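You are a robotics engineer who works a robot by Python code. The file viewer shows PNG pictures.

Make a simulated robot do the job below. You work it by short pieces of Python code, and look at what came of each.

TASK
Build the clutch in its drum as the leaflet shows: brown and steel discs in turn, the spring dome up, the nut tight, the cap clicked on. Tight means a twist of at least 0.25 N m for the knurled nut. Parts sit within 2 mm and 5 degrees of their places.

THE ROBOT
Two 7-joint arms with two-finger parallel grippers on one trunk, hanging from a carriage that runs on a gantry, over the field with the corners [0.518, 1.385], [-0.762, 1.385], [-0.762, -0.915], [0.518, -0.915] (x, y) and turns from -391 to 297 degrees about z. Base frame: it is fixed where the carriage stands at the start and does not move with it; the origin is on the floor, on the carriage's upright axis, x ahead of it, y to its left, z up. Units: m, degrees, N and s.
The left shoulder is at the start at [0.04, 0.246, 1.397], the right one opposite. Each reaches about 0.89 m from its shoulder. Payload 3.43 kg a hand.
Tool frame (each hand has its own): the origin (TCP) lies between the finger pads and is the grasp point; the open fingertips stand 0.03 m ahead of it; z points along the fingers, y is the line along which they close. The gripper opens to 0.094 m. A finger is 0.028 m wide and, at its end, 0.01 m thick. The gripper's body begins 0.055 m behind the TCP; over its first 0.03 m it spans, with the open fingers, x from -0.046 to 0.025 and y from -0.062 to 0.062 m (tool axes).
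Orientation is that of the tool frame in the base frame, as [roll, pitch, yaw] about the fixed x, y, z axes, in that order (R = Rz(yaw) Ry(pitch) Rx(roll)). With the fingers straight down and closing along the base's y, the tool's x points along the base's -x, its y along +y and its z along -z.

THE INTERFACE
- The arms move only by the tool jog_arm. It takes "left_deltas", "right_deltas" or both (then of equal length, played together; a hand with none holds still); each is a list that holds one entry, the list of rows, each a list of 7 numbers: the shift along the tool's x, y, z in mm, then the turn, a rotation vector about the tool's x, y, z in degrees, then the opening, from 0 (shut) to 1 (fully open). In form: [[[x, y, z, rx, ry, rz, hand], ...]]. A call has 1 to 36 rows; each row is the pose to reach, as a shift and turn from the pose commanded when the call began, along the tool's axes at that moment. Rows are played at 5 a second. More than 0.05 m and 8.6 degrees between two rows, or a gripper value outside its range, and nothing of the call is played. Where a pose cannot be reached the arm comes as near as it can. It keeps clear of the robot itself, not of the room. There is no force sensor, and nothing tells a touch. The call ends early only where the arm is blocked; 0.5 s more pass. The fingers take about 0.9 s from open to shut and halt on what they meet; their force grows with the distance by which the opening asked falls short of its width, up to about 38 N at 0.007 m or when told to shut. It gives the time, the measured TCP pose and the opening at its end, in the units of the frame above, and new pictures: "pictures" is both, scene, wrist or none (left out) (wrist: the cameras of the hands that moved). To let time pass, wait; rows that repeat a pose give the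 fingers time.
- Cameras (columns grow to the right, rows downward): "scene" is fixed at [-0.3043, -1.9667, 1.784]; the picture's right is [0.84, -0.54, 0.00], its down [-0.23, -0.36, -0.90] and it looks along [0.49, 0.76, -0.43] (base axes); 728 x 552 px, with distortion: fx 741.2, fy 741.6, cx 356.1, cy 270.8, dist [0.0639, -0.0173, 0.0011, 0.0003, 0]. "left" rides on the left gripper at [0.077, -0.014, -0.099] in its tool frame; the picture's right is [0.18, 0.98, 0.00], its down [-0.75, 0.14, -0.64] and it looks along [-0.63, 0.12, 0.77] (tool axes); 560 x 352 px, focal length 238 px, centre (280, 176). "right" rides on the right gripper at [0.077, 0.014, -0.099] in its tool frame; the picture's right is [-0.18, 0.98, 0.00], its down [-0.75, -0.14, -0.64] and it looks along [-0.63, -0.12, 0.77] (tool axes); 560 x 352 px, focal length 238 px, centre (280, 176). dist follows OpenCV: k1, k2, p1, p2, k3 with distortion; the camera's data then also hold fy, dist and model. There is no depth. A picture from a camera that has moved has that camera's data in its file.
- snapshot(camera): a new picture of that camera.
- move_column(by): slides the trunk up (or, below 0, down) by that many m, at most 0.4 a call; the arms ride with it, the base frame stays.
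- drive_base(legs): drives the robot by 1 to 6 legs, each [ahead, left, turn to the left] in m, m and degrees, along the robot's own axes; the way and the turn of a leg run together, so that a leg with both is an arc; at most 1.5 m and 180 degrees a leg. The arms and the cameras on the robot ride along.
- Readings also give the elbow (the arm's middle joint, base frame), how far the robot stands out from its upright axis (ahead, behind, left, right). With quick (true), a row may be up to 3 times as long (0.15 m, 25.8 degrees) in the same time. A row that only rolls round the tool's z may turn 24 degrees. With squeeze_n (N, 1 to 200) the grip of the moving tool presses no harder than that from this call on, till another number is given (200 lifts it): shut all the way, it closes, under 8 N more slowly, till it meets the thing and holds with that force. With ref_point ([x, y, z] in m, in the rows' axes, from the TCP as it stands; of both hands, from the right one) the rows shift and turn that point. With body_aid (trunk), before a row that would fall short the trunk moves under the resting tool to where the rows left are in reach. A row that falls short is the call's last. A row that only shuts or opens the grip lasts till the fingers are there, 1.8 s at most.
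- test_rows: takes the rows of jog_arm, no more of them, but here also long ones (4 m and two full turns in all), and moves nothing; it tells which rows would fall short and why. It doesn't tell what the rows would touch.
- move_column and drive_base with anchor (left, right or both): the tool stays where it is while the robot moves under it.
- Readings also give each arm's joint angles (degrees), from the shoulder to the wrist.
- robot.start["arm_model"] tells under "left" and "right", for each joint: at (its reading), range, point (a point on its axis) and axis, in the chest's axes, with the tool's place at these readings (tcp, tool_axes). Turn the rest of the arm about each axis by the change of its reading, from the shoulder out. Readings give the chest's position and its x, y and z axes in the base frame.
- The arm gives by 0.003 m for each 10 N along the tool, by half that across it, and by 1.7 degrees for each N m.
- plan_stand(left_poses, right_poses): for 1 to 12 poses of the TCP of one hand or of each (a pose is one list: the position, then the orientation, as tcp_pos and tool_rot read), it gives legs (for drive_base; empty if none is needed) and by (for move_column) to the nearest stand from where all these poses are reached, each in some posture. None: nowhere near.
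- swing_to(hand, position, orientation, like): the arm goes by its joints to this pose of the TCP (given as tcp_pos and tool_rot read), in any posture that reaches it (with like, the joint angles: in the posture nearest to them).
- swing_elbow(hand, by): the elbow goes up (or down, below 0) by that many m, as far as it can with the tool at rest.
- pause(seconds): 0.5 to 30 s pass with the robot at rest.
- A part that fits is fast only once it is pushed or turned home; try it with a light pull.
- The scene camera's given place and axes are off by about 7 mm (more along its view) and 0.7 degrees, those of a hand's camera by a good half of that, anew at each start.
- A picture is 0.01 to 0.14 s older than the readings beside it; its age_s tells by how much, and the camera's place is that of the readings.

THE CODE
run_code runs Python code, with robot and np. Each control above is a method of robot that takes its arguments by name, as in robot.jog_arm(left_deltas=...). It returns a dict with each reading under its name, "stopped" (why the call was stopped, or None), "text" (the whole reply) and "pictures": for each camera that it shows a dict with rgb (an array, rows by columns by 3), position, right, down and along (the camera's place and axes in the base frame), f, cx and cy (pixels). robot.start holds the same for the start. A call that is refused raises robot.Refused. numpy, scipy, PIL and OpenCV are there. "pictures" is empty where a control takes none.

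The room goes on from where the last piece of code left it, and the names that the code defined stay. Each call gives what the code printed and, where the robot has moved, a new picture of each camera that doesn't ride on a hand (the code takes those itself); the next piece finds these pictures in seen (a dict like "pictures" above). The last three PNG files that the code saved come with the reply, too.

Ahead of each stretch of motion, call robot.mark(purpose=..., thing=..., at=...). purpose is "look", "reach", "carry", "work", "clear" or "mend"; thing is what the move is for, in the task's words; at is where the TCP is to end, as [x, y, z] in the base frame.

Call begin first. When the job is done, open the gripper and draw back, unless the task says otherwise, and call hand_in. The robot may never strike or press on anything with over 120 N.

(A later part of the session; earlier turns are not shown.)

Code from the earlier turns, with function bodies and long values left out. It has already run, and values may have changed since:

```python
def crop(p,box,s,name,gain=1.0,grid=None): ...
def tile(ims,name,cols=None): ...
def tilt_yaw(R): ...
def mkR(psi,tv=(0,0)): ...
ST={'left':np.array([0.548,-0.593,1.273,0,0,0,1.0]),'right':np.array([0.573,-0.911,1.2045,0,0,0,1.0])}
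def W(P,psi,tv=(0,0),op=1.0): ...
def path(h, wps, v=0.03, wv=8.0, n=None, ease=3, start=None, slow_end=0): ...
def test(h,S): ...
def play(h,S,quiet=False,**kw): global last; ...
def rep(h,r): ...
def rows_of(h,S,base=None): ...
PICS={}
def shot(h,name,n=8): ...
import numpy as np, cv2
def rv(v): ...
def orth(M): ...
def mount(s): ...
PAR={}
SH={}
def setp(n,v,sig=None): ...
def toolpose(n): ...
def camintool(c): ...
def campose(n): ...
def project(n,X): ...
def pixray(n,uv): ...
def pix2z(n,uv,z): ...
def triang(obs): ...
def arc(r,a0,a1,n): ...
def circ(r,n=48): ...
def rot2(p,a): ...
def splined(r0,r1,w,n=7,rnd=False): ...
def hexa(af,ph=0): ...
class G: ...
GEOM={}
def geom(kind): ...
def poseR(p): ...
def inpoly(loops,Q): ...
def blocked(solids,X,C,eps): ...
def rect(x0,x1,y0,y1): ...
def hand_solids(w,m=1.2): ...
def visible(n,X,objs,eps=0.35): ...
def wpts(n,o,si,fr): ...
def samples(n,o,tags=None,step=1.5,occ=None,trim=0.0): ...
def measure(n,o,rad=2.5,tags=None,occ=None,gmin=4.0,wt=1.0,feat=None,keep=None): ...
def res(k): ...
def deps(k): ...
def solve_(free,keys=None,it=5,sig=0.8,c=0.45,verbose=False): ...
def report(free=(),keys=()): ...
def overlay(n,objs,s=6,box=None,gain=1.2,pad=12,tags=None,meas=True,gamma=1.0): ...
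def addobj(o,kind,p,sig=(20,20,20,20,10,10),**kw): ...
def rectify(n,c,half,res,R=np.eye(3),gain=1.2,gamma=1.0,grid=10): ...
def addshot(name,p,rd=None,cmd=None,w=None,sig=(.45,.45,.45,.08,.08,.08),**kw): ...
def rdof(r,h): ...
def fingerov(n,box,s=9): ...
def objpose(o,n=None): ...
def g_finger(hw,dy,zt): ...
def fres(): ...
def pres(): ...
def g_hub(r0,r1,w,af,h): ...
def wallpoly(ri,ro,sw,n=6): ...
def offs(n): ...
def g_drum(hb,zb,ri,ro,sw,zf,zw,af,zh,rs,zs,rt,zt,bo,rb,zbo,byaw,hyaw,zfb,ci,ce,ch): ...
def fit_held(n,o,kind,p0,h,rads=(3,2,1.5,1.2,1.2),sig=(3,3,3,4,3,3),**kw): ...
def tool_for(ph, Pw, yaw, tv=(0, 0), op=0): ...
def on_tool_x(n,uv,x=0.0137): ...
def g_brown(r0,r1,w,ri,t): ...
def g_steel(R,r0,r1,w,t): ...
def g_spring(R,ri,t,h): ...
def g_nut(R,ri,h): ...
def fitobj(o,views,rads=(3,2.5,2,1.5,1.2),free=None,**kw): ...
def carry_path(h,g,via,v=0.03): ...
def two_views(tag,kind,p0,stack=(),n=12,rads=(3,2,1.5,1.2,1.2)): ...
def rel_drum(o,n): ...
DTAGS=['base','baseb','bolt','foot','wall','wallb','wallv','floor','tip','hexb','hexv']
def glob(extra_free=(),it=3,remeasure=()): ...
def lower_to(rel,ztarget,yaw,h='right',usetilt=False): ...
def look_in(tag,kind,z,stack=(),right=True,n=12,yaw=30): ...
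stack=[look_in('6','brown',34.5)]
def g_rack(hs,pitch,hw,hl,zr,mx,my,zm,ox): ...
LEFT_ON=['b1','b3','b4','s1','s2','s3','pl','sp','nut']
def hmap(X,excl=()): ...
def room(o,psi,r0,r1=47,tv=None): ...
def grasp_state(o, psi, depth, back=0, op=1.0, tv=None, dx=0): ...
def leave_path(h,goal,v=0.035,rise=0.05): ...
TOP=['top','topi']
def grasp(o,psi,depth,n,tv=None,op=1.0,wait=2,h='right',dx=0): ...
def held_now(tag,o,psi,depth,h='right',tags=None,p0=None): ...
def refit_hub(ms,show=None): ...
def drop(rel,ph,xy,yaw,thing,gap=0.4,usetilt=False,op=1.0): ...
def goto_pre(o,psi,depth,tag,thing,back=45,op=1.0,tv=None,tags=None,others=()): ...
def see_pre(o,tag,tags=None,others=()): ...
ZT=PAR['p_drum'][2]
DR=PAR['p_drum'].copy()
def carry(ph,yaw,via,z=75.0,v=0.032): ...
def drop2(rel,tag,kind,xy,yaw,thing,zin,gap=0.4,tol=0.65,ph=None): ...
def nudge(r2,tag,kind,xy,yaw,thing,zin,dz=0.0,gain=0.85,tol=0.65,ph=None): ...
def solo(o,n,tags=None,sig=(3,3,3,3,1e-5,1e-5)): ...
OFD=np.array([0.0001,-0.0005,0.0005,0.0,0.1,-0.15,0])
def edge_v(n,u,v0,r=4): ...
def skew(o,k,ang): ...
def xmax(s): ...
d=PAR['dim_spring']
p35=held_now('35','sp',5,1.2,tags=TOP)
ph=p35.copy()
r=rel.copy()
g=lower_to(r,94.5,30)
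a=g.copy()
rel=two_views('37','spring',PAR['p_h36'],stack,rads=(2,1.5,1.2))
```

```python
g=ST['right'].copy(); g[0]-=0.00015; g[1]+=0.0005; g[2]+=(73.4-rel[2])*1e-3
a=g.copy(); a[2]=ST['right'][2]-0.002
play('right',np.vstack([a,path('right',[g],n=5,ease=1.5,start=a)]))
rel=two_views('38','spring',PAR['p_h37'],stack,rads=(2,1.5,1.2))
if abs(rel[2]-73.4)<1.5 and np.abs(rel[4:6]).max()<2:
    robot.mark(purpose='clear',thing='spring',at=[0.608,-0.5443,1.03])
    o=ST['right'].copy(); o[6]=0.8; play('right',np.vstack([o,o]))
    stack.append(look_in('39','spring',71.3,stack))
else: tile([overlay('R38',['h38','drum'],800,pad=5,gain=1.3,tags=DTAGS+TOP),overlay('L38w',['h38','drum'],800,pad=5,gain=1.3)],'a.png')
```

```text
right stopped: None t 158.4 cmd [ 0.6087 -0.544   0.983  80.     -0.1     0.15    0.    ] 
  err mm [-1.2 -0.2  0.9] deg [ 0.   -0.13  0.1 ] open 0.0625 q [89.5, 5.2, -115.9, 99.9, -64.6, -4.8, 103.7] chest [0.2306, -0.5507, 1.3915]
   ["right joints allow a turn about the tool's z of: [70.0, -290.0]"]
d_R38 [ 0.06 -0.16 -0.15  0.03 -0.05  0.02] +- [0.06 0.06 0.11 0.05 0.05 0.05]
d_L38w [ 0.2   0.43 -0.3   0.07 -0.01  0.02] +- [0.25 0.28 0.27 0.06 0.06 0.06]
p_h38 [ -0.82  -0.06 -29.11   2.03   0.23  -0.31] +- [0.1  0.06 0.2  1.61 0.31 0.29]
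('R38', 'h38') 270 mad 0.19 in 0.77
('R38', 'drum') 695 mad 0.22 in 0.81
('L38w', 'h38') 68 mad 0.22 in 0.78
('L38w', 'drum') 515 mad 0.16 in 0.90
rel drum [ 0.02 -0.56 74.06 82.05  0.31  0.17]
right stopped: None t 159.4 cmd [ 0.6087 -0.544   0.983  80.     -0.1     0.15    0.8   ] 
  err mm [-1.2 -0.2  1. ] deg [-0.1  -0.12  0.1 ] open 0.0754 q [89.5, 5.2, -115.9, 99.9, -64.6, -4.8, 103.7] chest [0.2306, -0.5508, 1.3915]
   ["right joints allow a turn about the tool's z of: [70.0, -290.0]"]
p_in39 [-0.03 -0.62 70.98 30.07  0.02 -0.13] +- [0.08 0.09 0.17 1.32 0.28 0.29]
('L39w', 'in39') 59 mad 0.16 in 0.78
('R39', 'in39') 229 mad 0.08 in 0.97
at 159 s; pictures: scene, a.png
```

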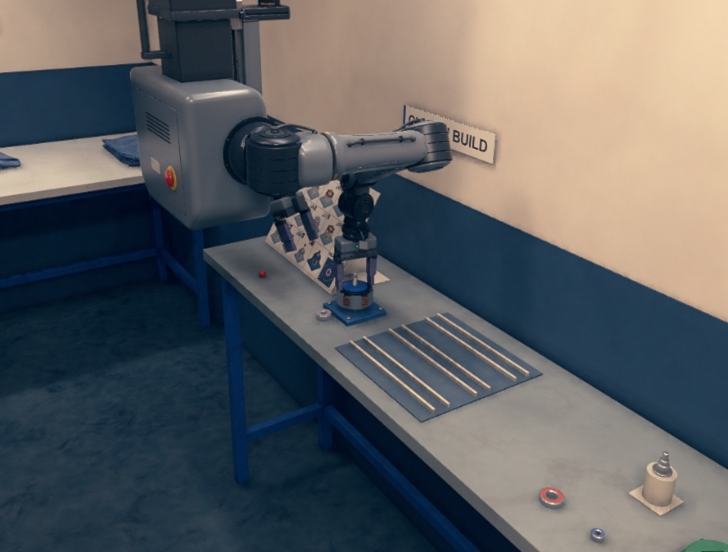

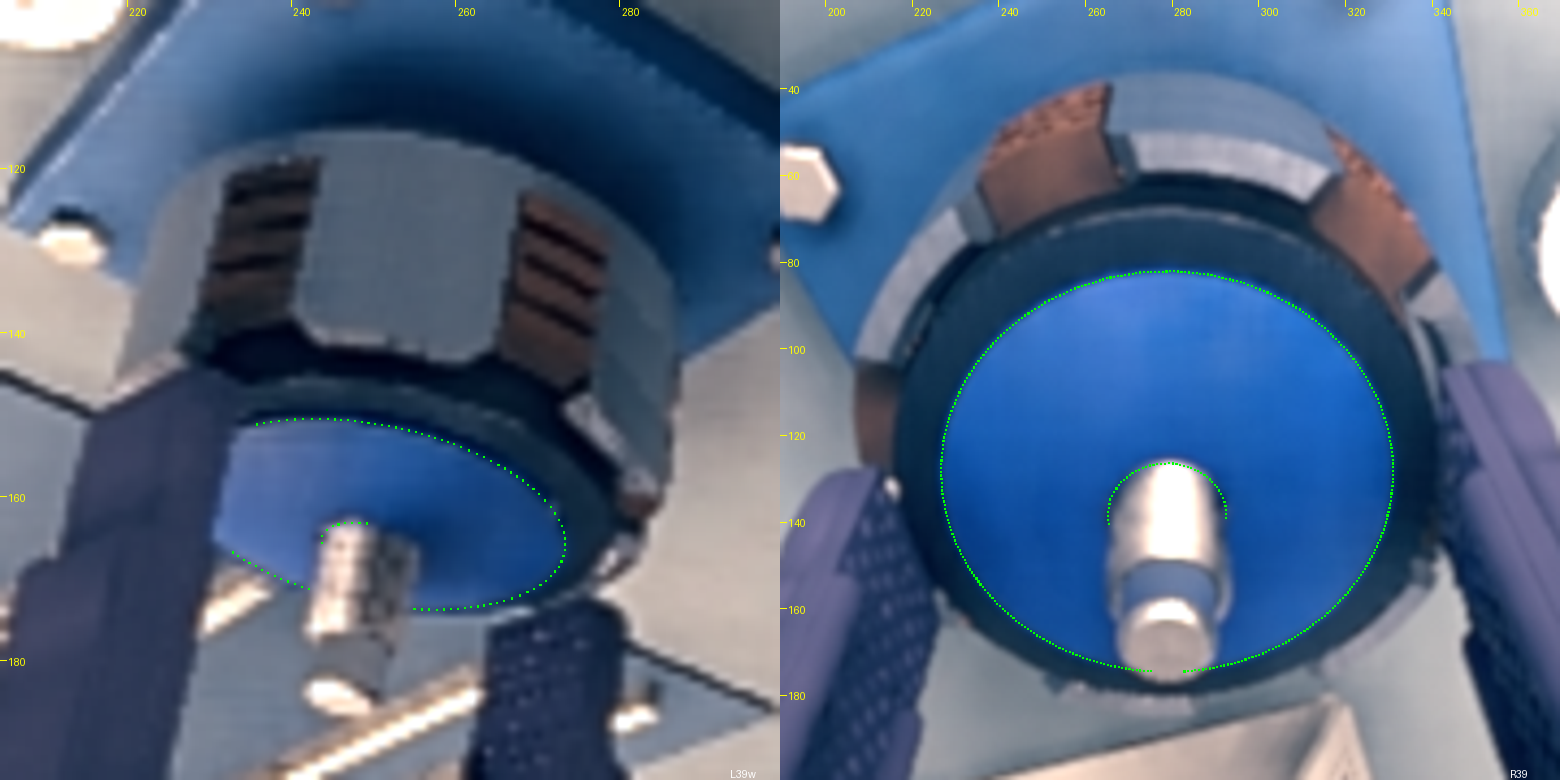

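```python
OPN=0.55
goal=grasp_state('nut',172,-5.4,38,OPN)
robot.mark(purpose='reach',thing='knurled nut',at=list(map(float,grasp_state('nut',172,-5.4)[:3])))
S=path('right',[W([0.608,-0.544,1.01],88),W([0.585,-0.541,1.033],112),W([0.538,-0.535,1.022],146),W([0.523,-0.5335,0.985],168),goal],v=0.022,slow_end=1)
S[:,6]=np.where(np.arange(len(S))<4,0.8,OPN); print(S[:,:4].round(3)); t=test('right',S)
if 'every row' in t['text']:
    play('right',S); see_pre('nut','40',others=['drum']); crop(PICS['R40'],(230,60,330,160),11,'b.png',1.0,20)
```

```text
[[  0.609  -0.544   0.99   81.573]
 [  0.608  -0.544   1.003  85.287]
 [  0.606  -0.544   1.018  92.805]
 [  0.599  -0.543   1.027 100.489]
 [  0.589  -0.542   1.032 108.173]
 [  0.58   -0.54    1.033 115.857]
 [  0.569  -0.539   1.032 123.541]
 [  0.557  -0.537   1.029 131.226]
 [  0.546  -0.536   1.026 138.91 ]
 [  0.537  -0.535   1.022 146.594]
 [  0.531  -0.534   1.014 154.278]
 [  0.526  -0.534   1.001 161.962]
 [  0.523  -0.533   0.983 168.484]
 [  0.523  -0.533   0.968 170.877]
 [  0.522  -0.533   0.958 171.76 ]
 [  0.522  -0.533   0.954 172.   ]]
every row is in reach
right stopped: None t 162.9 cmd [  0.5224  -0.5333   0.954  172.       0.       0.       0.55  ] 
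  err mm [ 0.3 -1.1  2. ] deg [-0.1   0.01 -0.1 ] open 0.0515 q [92.8, -4.6, -126.9, 109.3, -53.8, -8.7, 28.1] chest [0.2311, -0.5501, 1.3948]
   ["right joints allow a turn about the tool's z of: [150.0, -210.0]"]
p_nut [ 522.44 -533.24  880.57   11.25    0.      0.  ] +- [0.08 0.09 0.09 3.27 0.   0.  ]
d_R40 [ 0.5  -0.03 -0.28  0.02  0.07  0.01] +- [0.11 0.11 0.23 0.07 0.06 0.06]
('R40', 'nut') 198 mad 0.46 in 0.64
offs [ 0.9919 -0.0625  0.9706 -0.0516 -0.0382  0.0944  0.    ]
at 163 s; pictures: scene, a.png, b.png
```

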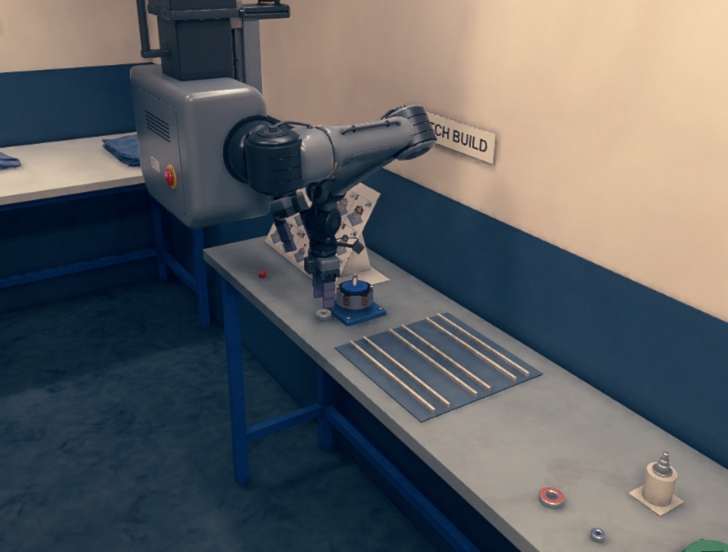

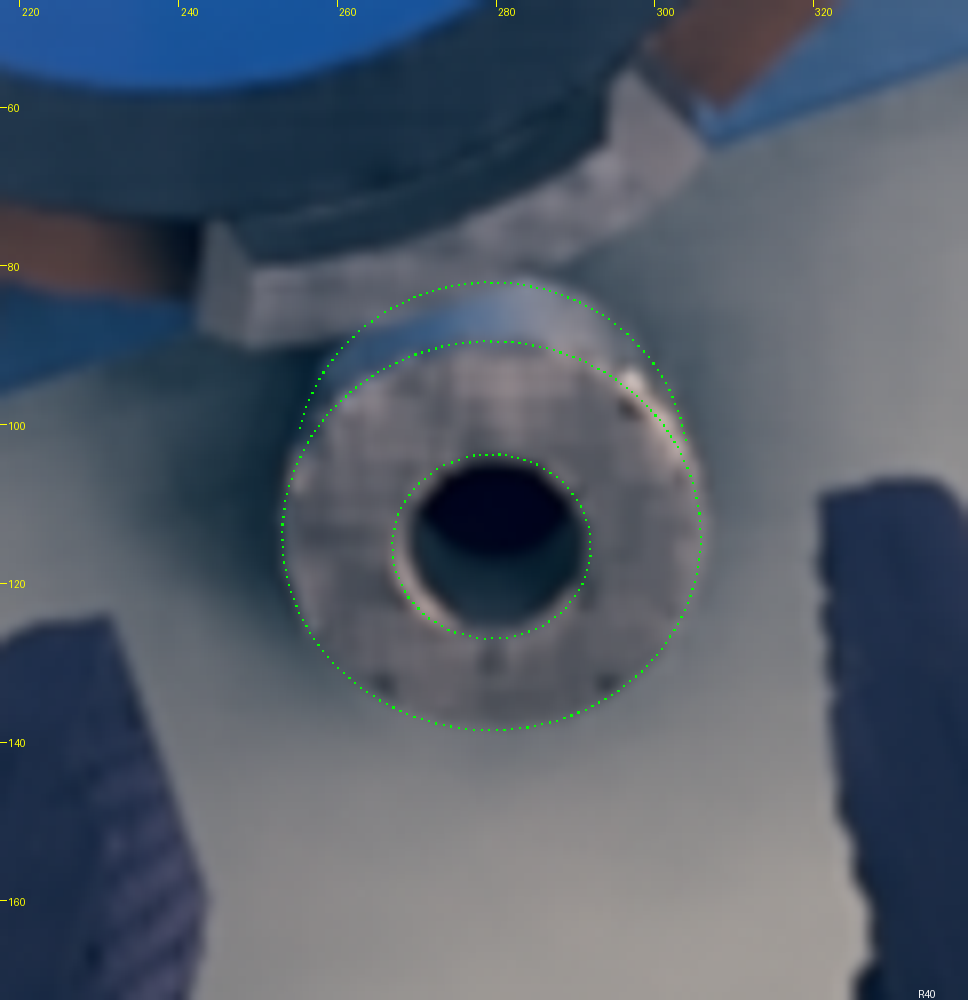

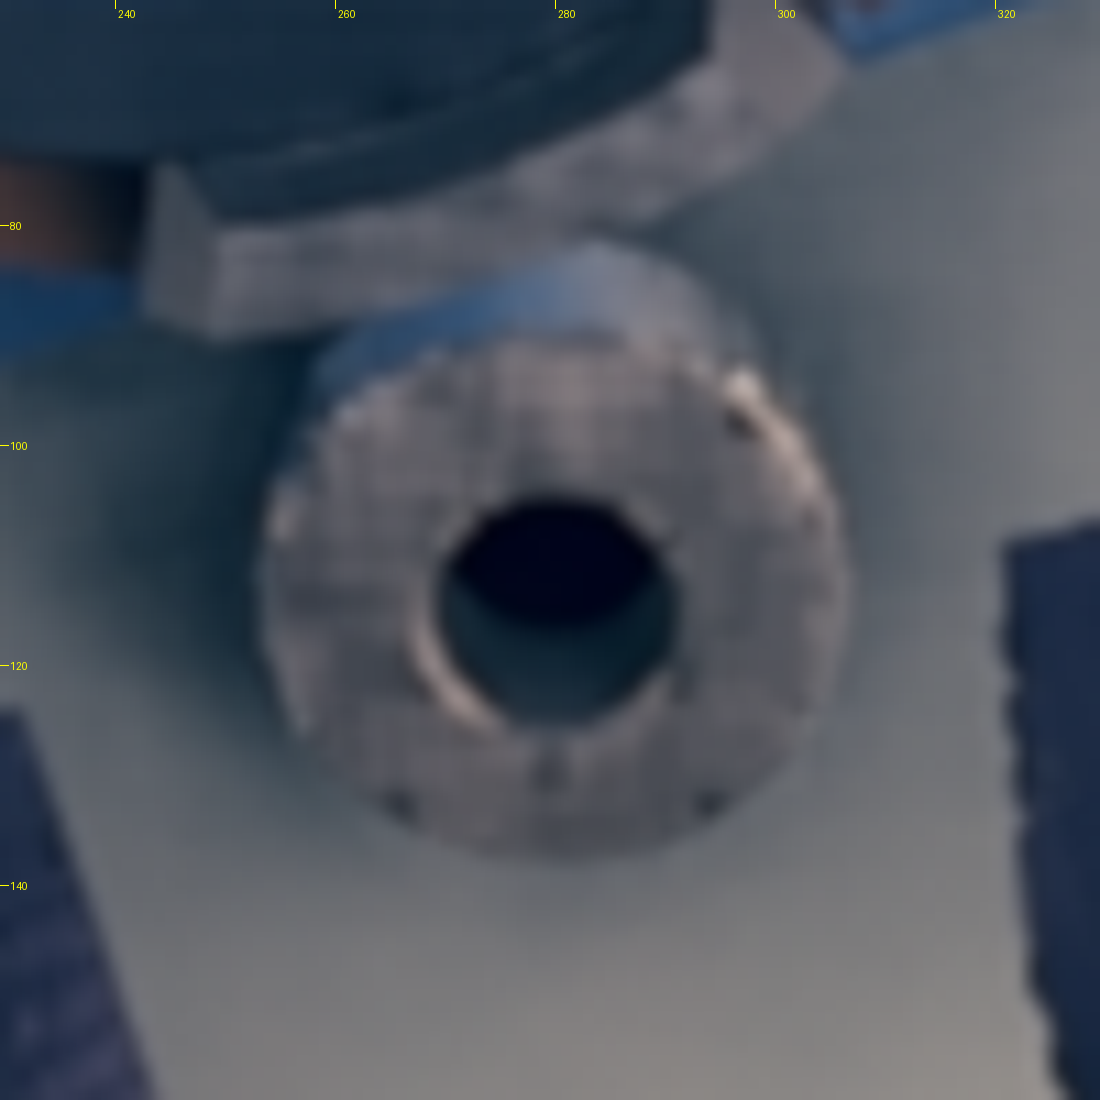

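```python
grasp('nut',172,-4.2,'R40',op=OPN,dx=-0.3)
p41=held_now('41','nut',172,-4.2,p0=[0.3,0,-34.2,0,0,0])
```

```text
right stopped: None t 165.7 cmd [  0.5217  -0.5332   0.9138 172.0516   0.0191  -0.0472   0.    ] 
  err mm [ 0.1  0.  -0.5] deg [-0.03 -0.05  0.25] open 0.0371 q [86.0, -4.5, -128.2, 103.8, -53.7, -12.3, 23.3] chest [0.2315, -0.5515, 1.3936]
   ["right joints allow a turn about the tool's z of: [160.0, -210.0]"]
p_h41 [ -0.05  -0.13 -34.2   -0.68  -0.07   2.08] +- [0.53 0.2  0.65 2.96 0.78 0.8 ]
('R41', 'h41') 153 mad 0.32 in 0.69
at 166 s; pictures: scene, a.png
```

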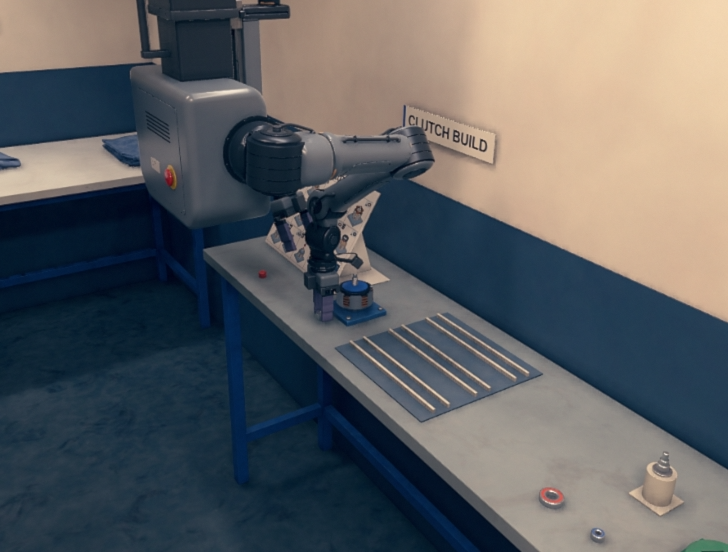

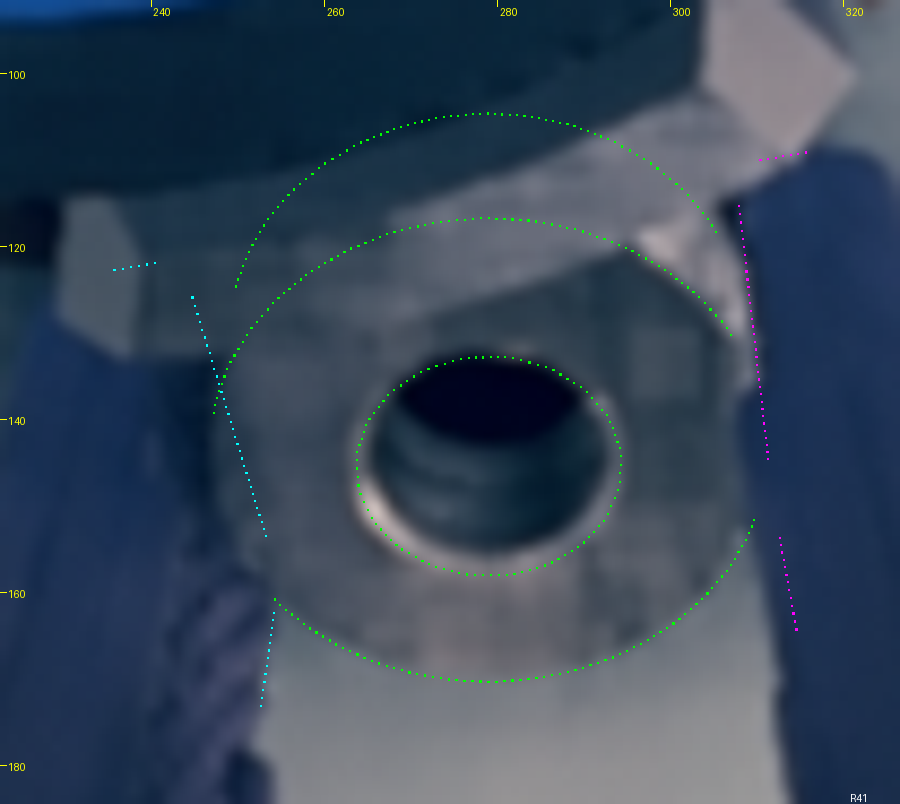

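```python
LEFT_ON.remove('nut')
robot.mark(purpose='carry',thing='knurled nut',at=[0.608,-0.5443,1.005])
ph=np.array([0.1,-0.1,-34.2,0,0,0])
g=tool_for(ph,[DR[0],DR[1],ZT+109],345)-OFD*[1,0,1,0,1,1,0]
S=path('right',[W([0.5217,-0.5332,0.945],196,op=0),W([0.532,-0.5345,1.0],238,op=0),W([0.572,-0.539,1.034],284,op=0),W([0.604,-0.5437,1.033],324,op=0),g],v=0.022,wv=8.2,slow_end=1); S[:,6]=0
print(S[:,:4].round(3)); t=test('right',S)
```

```text
[[  0.522  -0.533   0.917 174.511]
 [  0.522  -0.533   0.924 179.559]
 [  0.522  -0.533   0.934 187.195]
 [  0.522  -0.533   0.944 194.961]
 [  0.522  -0.533   0.954 202.727]
 [  0.523  -0.533   0.965 210.493]
 [  0.525  -0.534   0.976 218.259]
 [  0.528  -0.534   0.987 226.025]
 [  0.53   -0.534   0.996 233.791]
 [  0.534  -0.535   1.003 241.557]
 [  0.539  -0.535   1.011 249.323]
 [  0.546  -0.536   1.019 257.089]
 [  0.553  -0.537   1.026 264.856]
 [  0.561  -0.538   1.031 272.622]
 [  0.569  -0.539   1.034 280.388]
 [  0.576  -0.539   1.034 288.154]
 [  0.583  -0.541   1.034 295.92 ]
 [  0.591  -0.542   1.034 303.686]
 [  0.597  -0.543   1.034 311.452]
 [  0.602  -0.543   1.033 319.218]
 [  0.605  -0.544   1.033 326.984]
 [  0.607  -0.544   1.03  334.4  ]
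 [  0.607  -0.544   1.027 339.875]
 [  0.608  -0.544   1.024 343.408]
 [  0.608  -0.544   1.023 345.   ]]
every row is in reach
at 166 s; pictures: scene
```

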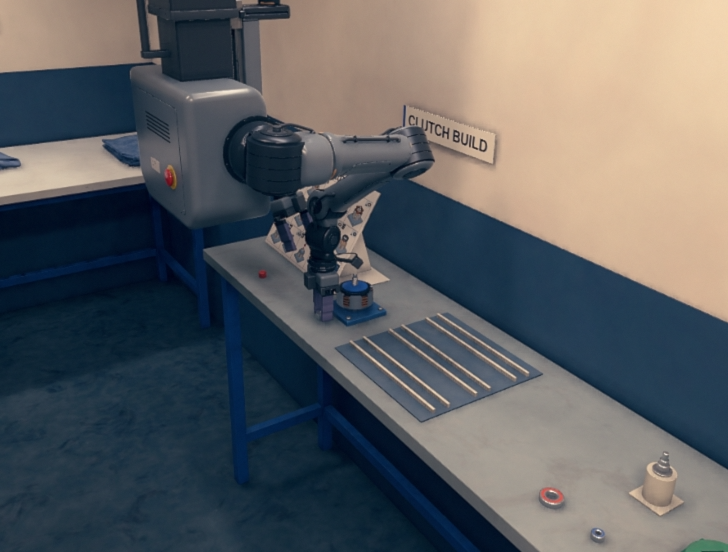

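```python
play('right',S)
rel=two_views('42','nut',ph,stack)
tile([overlay('R42',['h42','drum'],800,pad=5,gain=1.3,tags=DTAGS+TOP+['bot']),overlay('L42w',['h42','drum'],800,pad=15,gain=1.3)],'a.png')
```

```text
right stopped: None t 171.1 cmd [  0.6077  -0.5441   1.0233 345.      -0.1      0.15     0.    ] 
  err mm [-0.7  0.2 -0.8] deg [ 0.   -0.12  0.  ] open 0.0371 q [112.8, -6.4, -135.1, 107.2, -39.0, 9.5, -146.5] chest [0.2315, -0.5516, 1.3933]
   ["right joints allow a turn about the tool's z of: [330.0, -30.0]"]
d_R42 [-0.6   0.31 -0.82  0.03 -0.07  0.03] +- [0.1  0.11 0.17 0.06 0.05 0.05]
d_L42w [ 0.2   0.37 -0.3   0.07 -0.    0.02] +- [0.25 0.28 0.27 0.06 0.06 0.06]
p_h42 [ -1.5    0.23 -32.83   0.1    0.82   2.56] +- [0.19 0.16 0.27 2.56 0.64 0.42]
('R42', 'h42') 185 mad 0.22 in 0.85
('R42', 'drum') 605 mad 0.24 in 0.87
('L42w', 'h42') 38 mad 0.36 in 0.76
('L42w', 'drum') 513 mad 0.14 in 0.90
rel drum [ -2.38   1.57 109.44 -14.92   1.42   2.21]
at 171 s; pictures: scene, a.png
```

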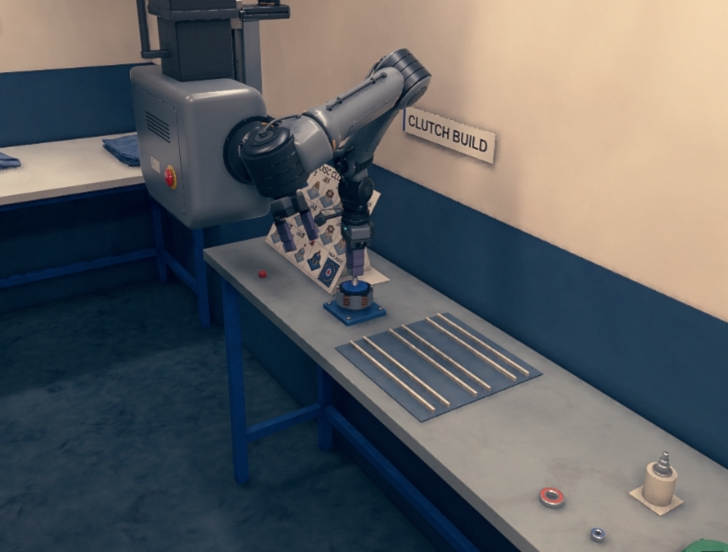

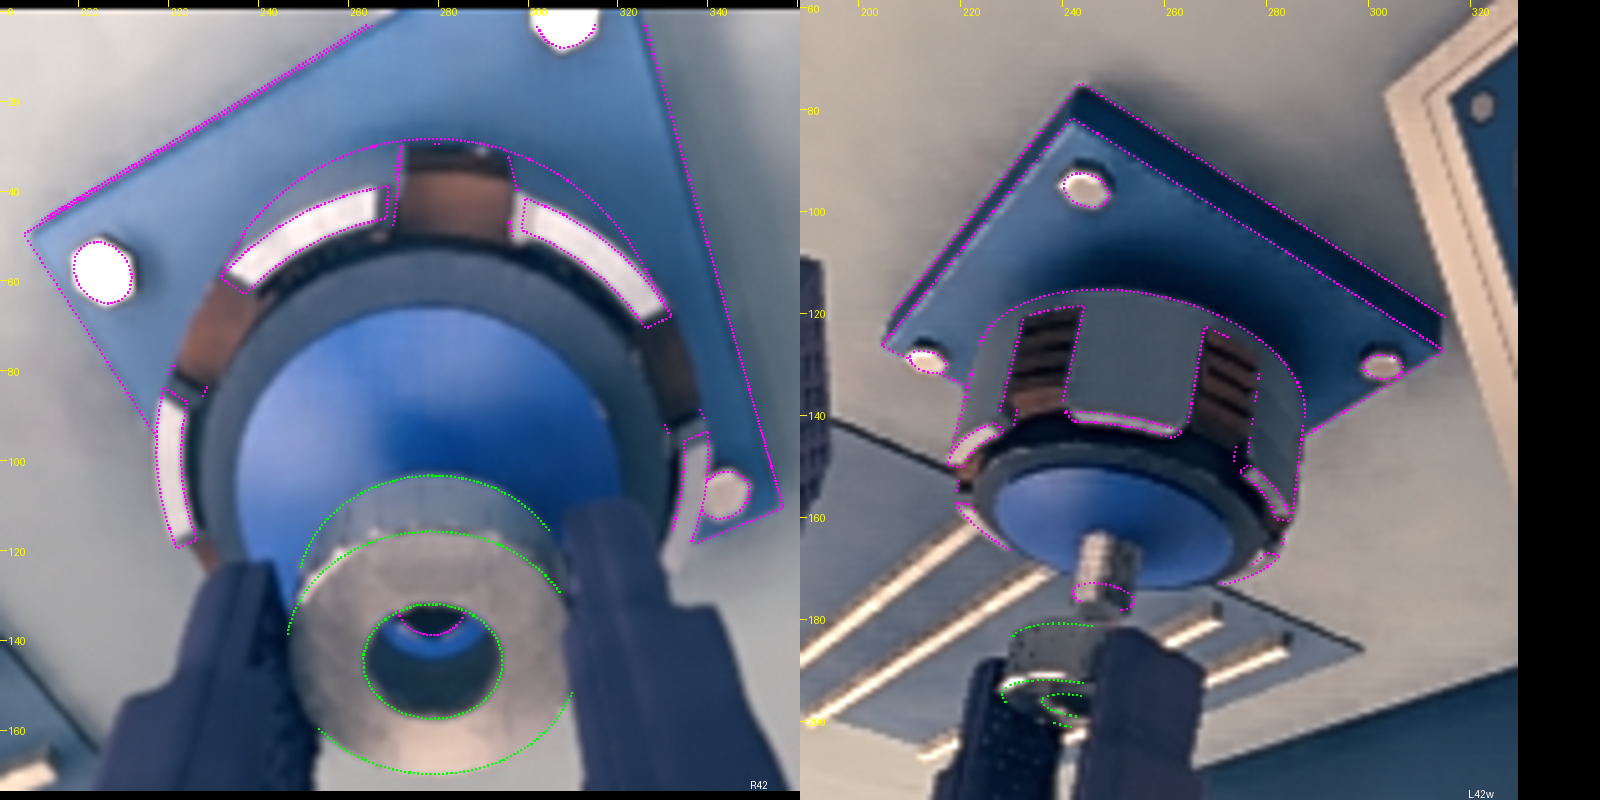

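```python
def g_nut(R,ri,h,Rb,hb):
    g=G(); o=circ(R,40); i=circ(ri,20); g.loop(o,h,'top'); g.loop(circ(Rb,40),0.5,'bot'); g.loop(i,h,'topi'); g.loop(circ(7.9,20),hb,'boti'); g.solid([circ(min(R,Rb),40),circ(max(ri,7.9),20)],0.5,h); return g
GEOM['nut']=g_nut; setp('dim_nut',[19,9,15,19,1],[1,1,2,1,2])
addobj('h42','nut',[-0.3,0,-34.0,0,0,0],[2,1,1,1e-5,1e-5,1e-5],held='right')
NV=['S0','L1','L11','L0','L9','L10','L8','R40']
for rad in (2,1.5,1.2,1.2):
    for n in NV: measure(n,'nut',rad,occ=['drum'],wt=.6)
    for n in ('R42','L42w','R41'): measure(n,'h42',rad,occ=['drum'])
    solve_(['p_nut','dim_nut','p_h42'],it=3)
report(['p_nut','dim_nut','p_h42'],[(n,'nut') for n in NV]+[(n,'h42') for n in ('R42','L42w','R41')]); rel=rel_drum('h42','R42'); print(offs('R42')*[1e3,1e3,1e3,1,1,1,1])
tile([overlay('R42',['h42'],520,pad=5,gain=1.3),overlay('L42w',['h42'],520,pad=12,gain=1.6),overlay('L11',['nut'],520,pad=4),overlay('L9',['nut'],520,pad=4),overlay('R40',['nut'],520,pad=4,gain=1.6),overlay('L0',['nut'],520,pad=4)],'a.png',3)
```

```text
p_nut [ 522.65 -533.32  880.57    9.49    0.      0.  ] +- [0.08 0.07 0.1  2.98 0.   0.  ]
dim_nut [18.52  9.01 15.24 19.34  0.8 ] +- [0.05 0.05 0.19 0.1  0.27]
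p_h42 [ -0.51   0.04 -33.89   0.     0.     0.  ] +- [0.16 0.06 0.27 0.   0.   0.  ]
('S0', 'nut') 75 mad 0.34 in 0.76
('L1', 'nut') 92 mad 0.49 in 0.65
('L11', 'nut') 111 mad 0.39 in 0.77
('L0', 'nut') 84 mad 0.33 in 0.80
('L9', 'nut') 160 mad 0.18 in 0.97
('L10', 'nut') 172 mad 0.14 in 0.97
('L8', 'nut') 92 mad 0.20 in 0.88
('R40', 'nut') 205 mad 0.40 in 0.64
('R42', 'h42') 203 mad 0.21 in 0.89
('L42w', 'h42') 46 mad 0.33 in 0.74
('R41', 'h42') 139 mad 0.26 in 0.82
rel drum [ -1.48   1.13 108.38 -15.03  -0.03  -0.05]
[-0.8528  0.85   -0.4337  0.01    0.0667 -0.1981  0.    ]
at 171 s; pictures: a.png
```

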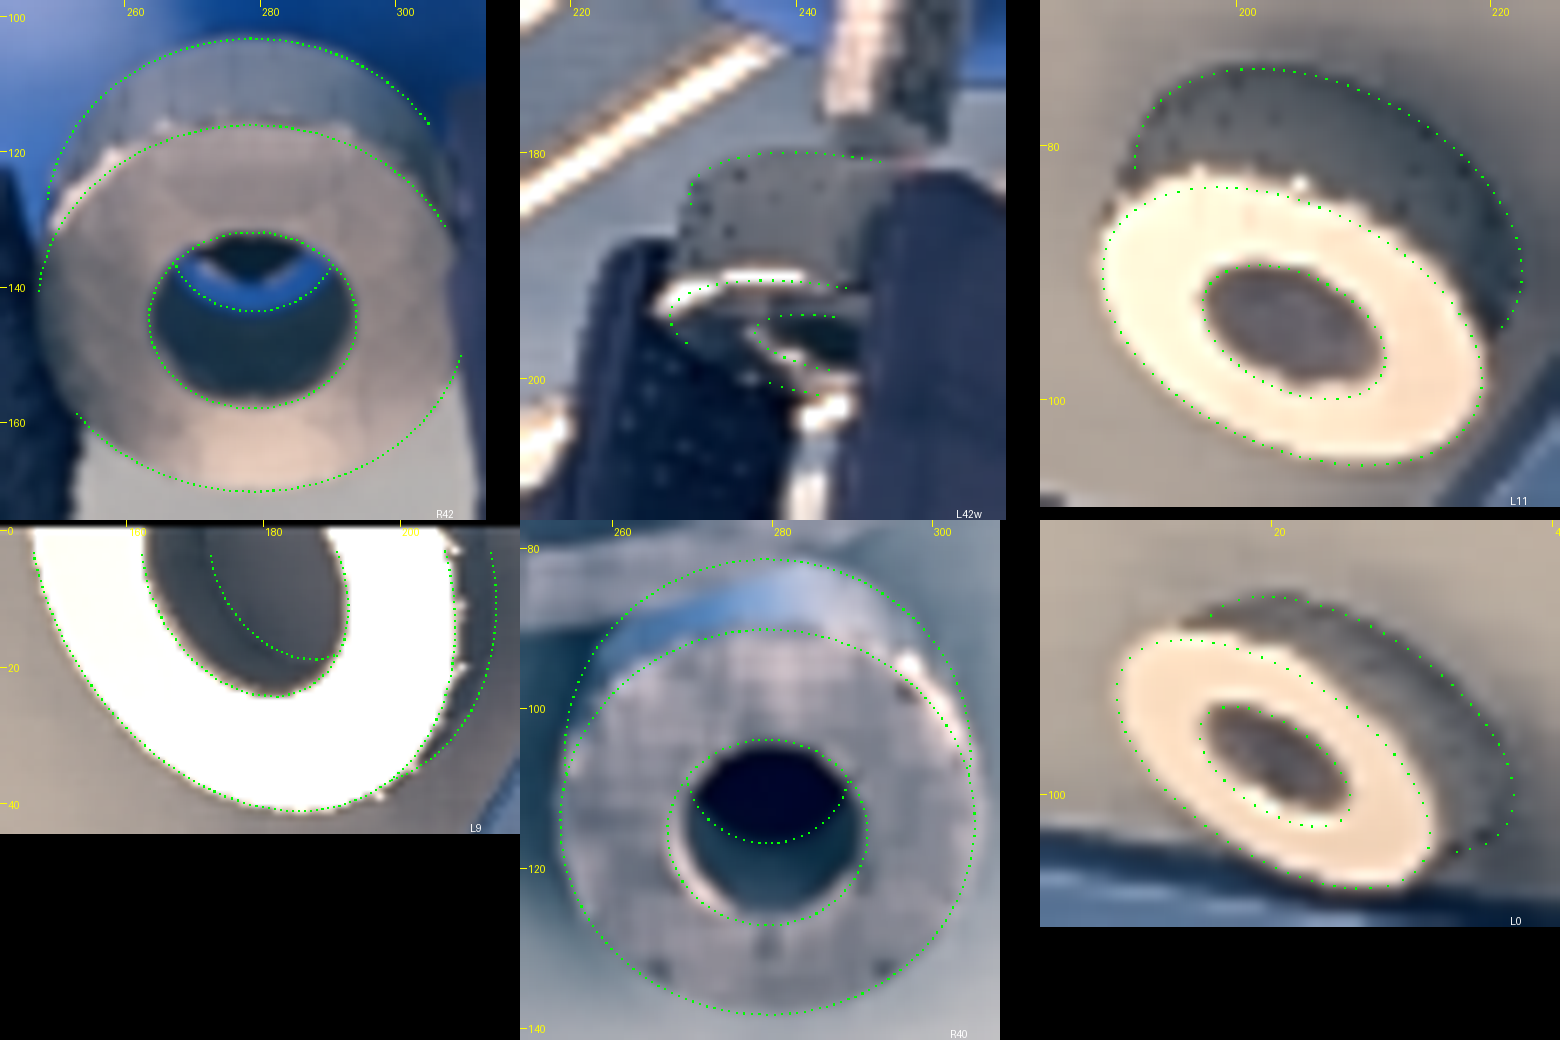

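```python
def nut_views(tag,p0,n=12,sig=(1.5,1,2,1e-5,.4,.4),pic=True):
    rn,ln='R'+tag,'L'+tag+'w'
    pr=shot('right',rn,n); addshot(rn,pr,pr['rd'],pr['st'])
    pl=shot('left',ln,n); addshot(ln,pl,pl['rd'],pl['st'],**{'with':{'right':rn}})
    o='h'+tag; p0=np.array(p0,float); p0[3:]=0; addobj(o,'nut',p0,sig,held='right')
    objs=[o,'drum','hubD']+list(stack); SH[rn]['objs']=objs; SH[ln]['objs']=objs
    keys=[(m,x) for m in (rn,ln) for x in (o,'drum')]
    for rad in (3,2,1.5,1.2,1.2):
        for m,x in keys: measure(m,x,rad,gmin=3.5,tags=DTAGS if x=='drum' else ['top','topi','bot'])
        solve_(['d_'+rn,'d_'+ln,'p_'+o],keys=keys,it=3,c=max(.45,rad/3))
    report(['p_'+o],[(rn,o),(ln,o)]); print('offs',(offs(rn)*[1e3,1e3,1e3,1,1,1,1]).round(2))
    if pic: tile([overlay(rn,[o],780,box=(215,65,345,195),gain=1.3),overlay(ln,[o],780,box=(210,135,285,210),gain=1.5)],'a.png')
    return rel_drum(o,rn)
g=ST['right'].copy(); g[0]+=0.0011; g[1]-=0.0005; g[2]+=(99-rel[2])*1e-3
a=g.copy(); a[2]=ST['right'][2]-0.001
play('right',np.vstack([a,path('right',[g],n=3,ease=1,start=a)]))
rel=nut_views('43',PAR['p_h42'])
```

```text
right stopped: None t 172.3 cmd [  0.6088  -0.5446   1.0139 345.      -0.1      0.15     0.    ] 
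  err mm [-1.2 -0.  -1.2] deg [ 0.   -0.12 -0.1 ] open 0.0371 q [111.5, -6.8, -135.9, 106.2, -38.7, 8.9, -146.8] chest [0.2314, -0.5516, 1.3933]
   ["right joints allow a turn about the tool's z of: [330.0, -30.0]"]
p_h43 [ -0.55   0.   -34.11   0.    -0.16   0.25] +- [0.17 0.11 0.27 0.   0.34 0.29]
('R43', 'h43') 184 mad 0.19 in 0.90
('L43w', 'h43') 45 mad 0.41 in 0.78
offs [-0.87  1.15 -0.66 -0.11  0.05 -0.24  0.  ]
rel drum [ -0.42   0.88  98.55 -15.15  -0.14   0.2 ]
at 172 s; pictures: scene, a.png
```

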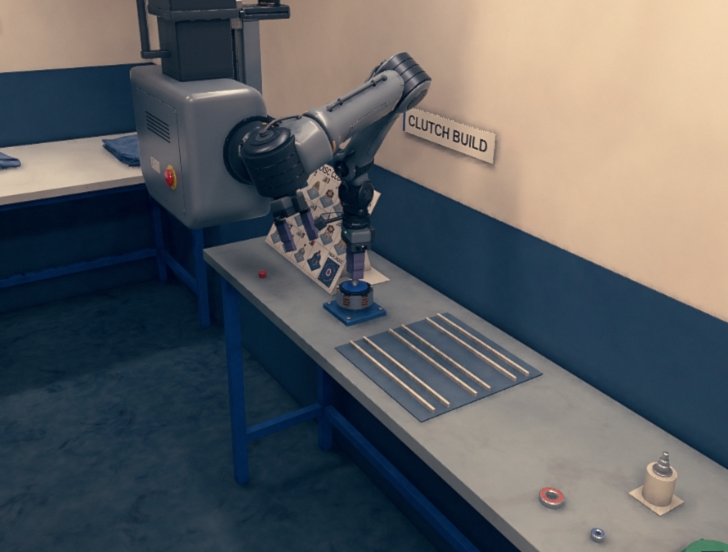

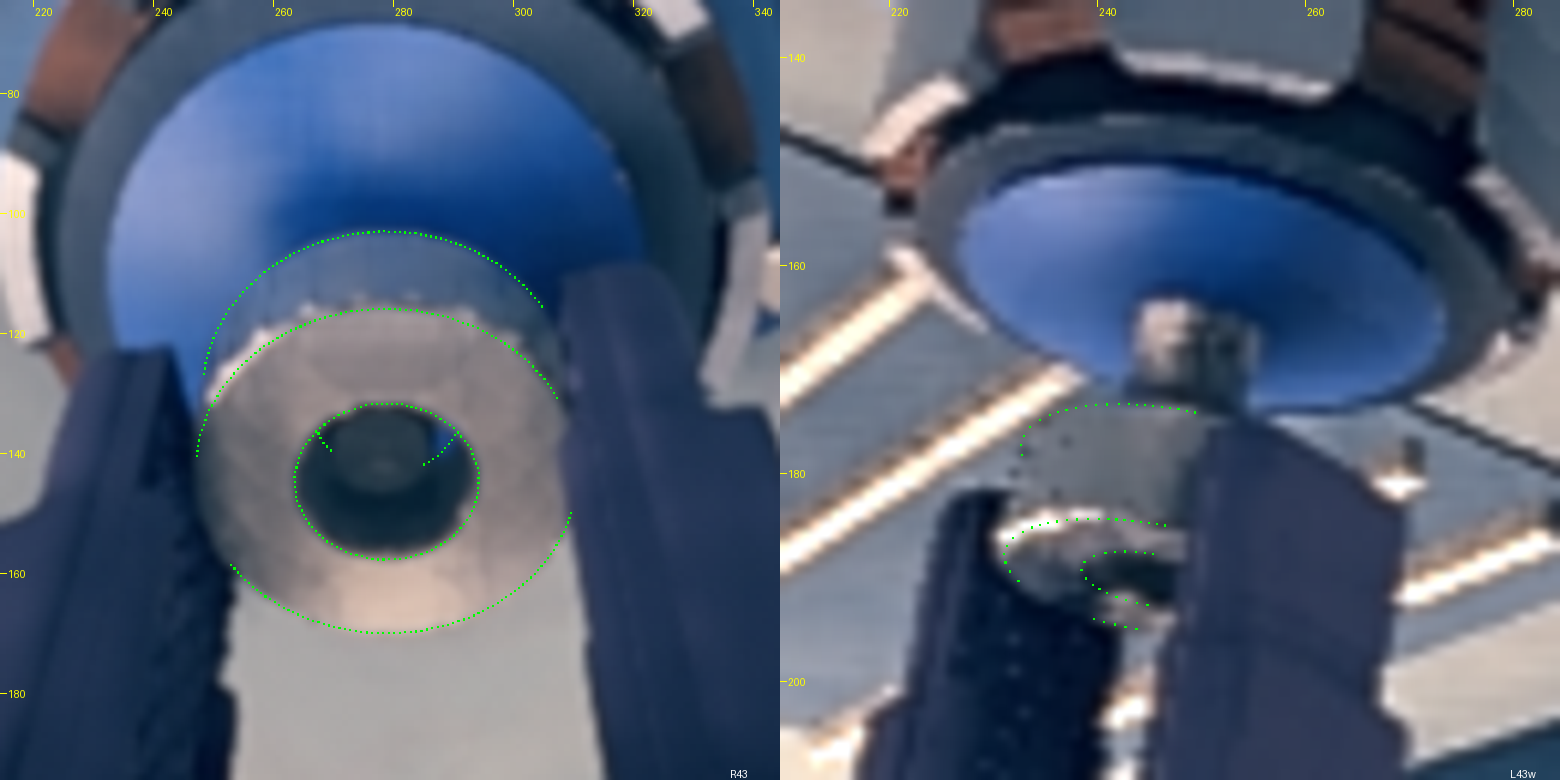

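```python
g=ST['right'].copy(); g[0]+=0.0001; g[1]-=0.0007; g[2]+=(90.5-rel[2])*1e-3
play('right',path('right',[g],n=4,ease=1))
rel=nut_views('44',PAR['p_h43'])
```

```text
right stopped: None t 173.5 cmd [  0.6089  -0.5453   1.0059 345.      -0.1      0.15     0.    ] 
  err mm [ 0.2 -0.8 -0.3] deg [ 0.   -0.12  0.  ] open 0.0371 q [110.4, -7.0, -136.6, 105.4, -38.3, 8.4, -147.3] chest [0.2314, -0.5515, 1.3933]
   ["right joints allow a turn about the tool's z of: [330.0, -30.0]"]
p_h44 [ -0.41  -0.08 -34.36   0.    -0.2    0.19] +- [0.17 0.11 0.27 0.   0.34 0.29]
('R44', 'h44') 186 mad 0.15 in 0.90
('L44w', 'h44') 43 mad 0.44 in 0.81
offs [ 0.08  0.56 -0.62 -0.06  0.06 -0.2   0.  ]
rel drum [  0.73  -0.51  90.29 -15.1   -0.19   0.18]
at 173 s; pictures: scene, a.png
```

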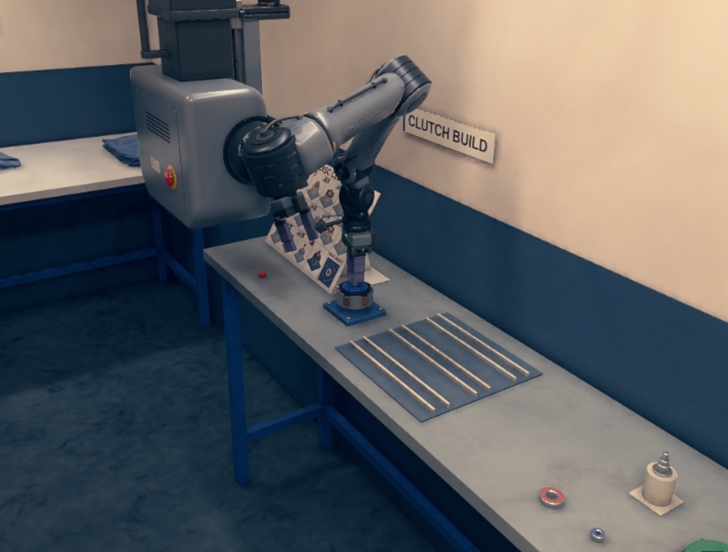

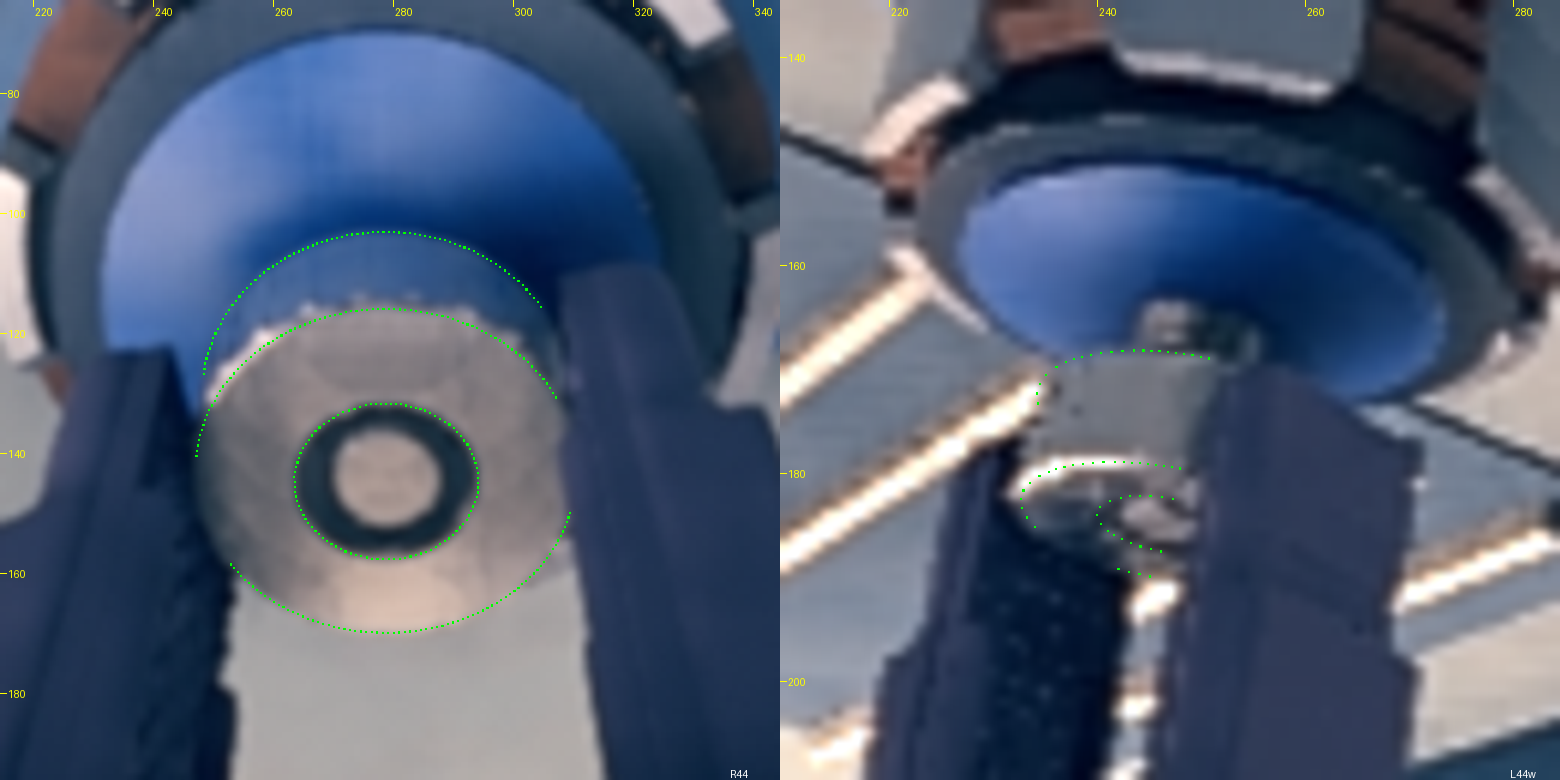

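```python
g=ST['right'].copy(); g[0]-=0.0004; g[1]+=0.0002; g[2]+=(81.5-rel[2])*1e-3
play('right',path('right',[g],n=5,ease=1))
rel=nut_views('45',PAR['p_h44'])
```

```text
right stopped: None t 174.7 cmd [  0.6085  -0.5451   0.9971 345.      -0.1      0.15     0.    ] 
  err mm [0.  0.1 3.3] deg [ 0.13 -0.05 -0.  ] open 0.0371 q [107.4, -5.3, -134.5, 104.5, -41.7, 6.7, -149.3] chest [0.2305, -0.5501, 1.394]
   ["right joints allow a turn about the tool's z of: [340.0, -30.0]"]
p_h45 [ -0.34  -0.04 -34.7    0.    -0.22   0.03] +- [0.19 0.11 0.28 0.   0.34 0.3 ]
('R45', 'h45') 190 mad 0.25 in 0.84
('L45w', 'h45') 40 mad 0.40 in 0.80
offs [ 0.07  0.67  2.21 -0.08  0.14 -0.16  0.  ]
rel drum [  0.37  -0.14  83.99 -15.11  -0.17   0.08]
at 175 s; pictures: scene, a.png
```

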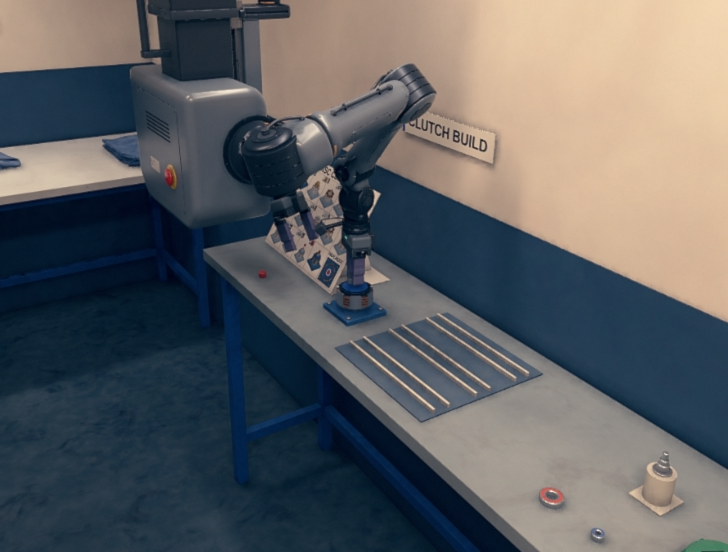

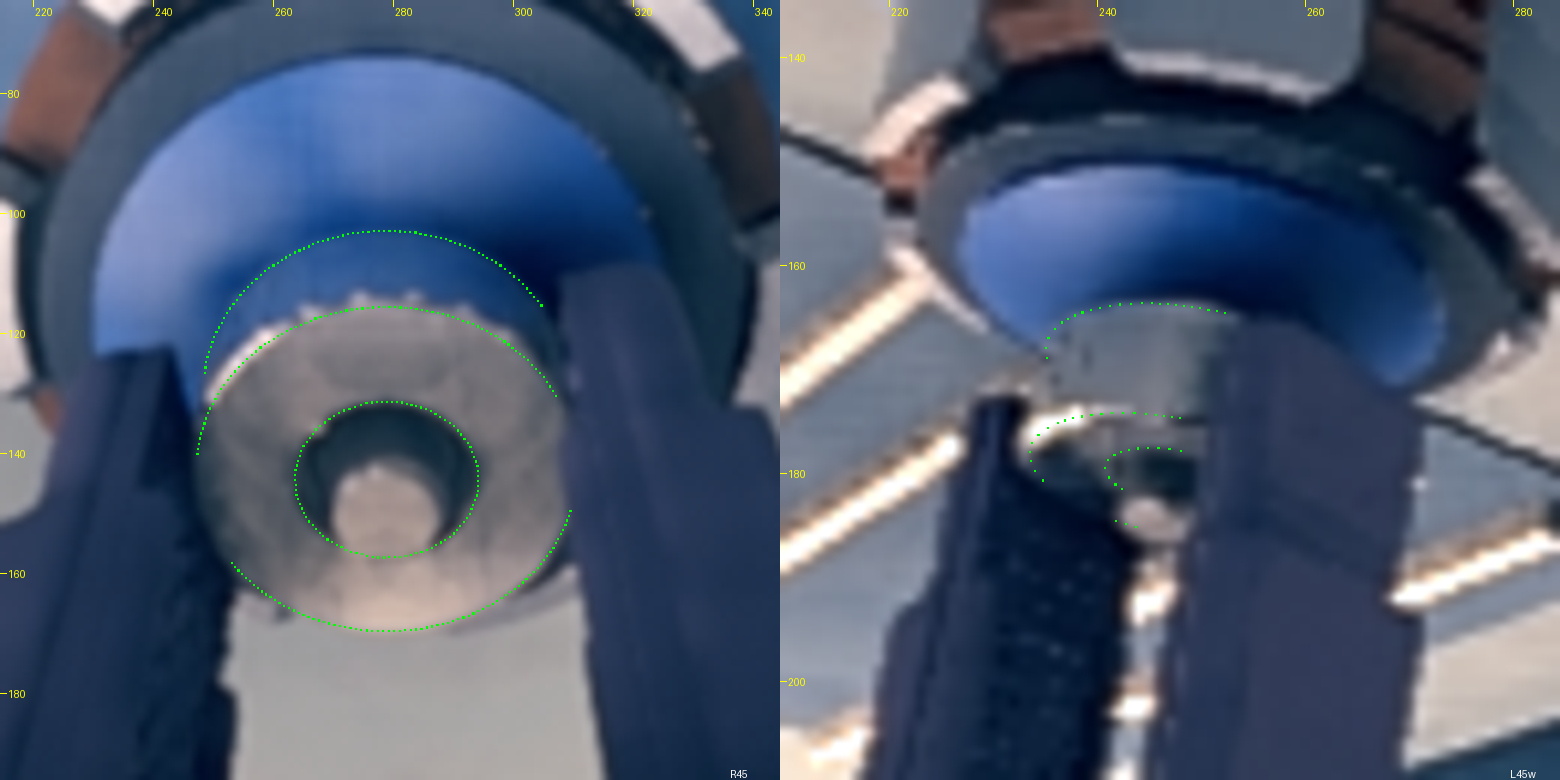

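```python
def roll_rows(s,dpsi,step=16,ease=2):
    n=int(np.ceil(abs(dpsi)/step+ease*0.8)); k=np.arange(n)+.5; sp=np.minimum(1,np.minimum(k/ease+.2,(n-k)/ease+.2)); f=np.cumsum(sp)/sp.sum()
    S=np.tile(s,(n,1)); S[:,3]+=dpsi*f; return S
robot.mark(purpose='work',thing='knurled nut',at=[0.608,-0.5443,0.993])
S=roll_rows(ST['right'],-150); t=test('right',S)
if 'every row' in t['text']:
    play('right',S); rel=nut_views('46',PAR['p_h45'])
```

```text
every row is in reach
right stopped: None t 177.3 cmd [  0.6085  -0.5451   0.9971 195.      -0.1      0.15     0.    ] 
  err mm [-1.3  0.8  2.1] deg [0.05 0.04 0.3 ] open 0.0371 q [89.7, 6.3, -113.3, 101.2, -67.2, -4.5, -11.3] chest [0.2299, -0.5514, 1.3936]
   ["right joints allow a turn about the tool's z of: [190.0, -180.0]"]
p_h46 [ -0.12  -0.08 -35.     0.     0.06   0.39] +- [0.2  0.11 0.29 0.   0.34 0.29]
('R46', 'h46') 192 mad 0.21 in 0.88
('L46w', 'h46') 17 mad 0.29 in 0.76
offs [-1.14  0.67  1.83  0.32  0.11  0.04  0.  ]
rel drum [  -0.54   -0.09   83.31 -164.72    0.05   -0.2 ]
at 177 s; pictures: scene, a.png
```

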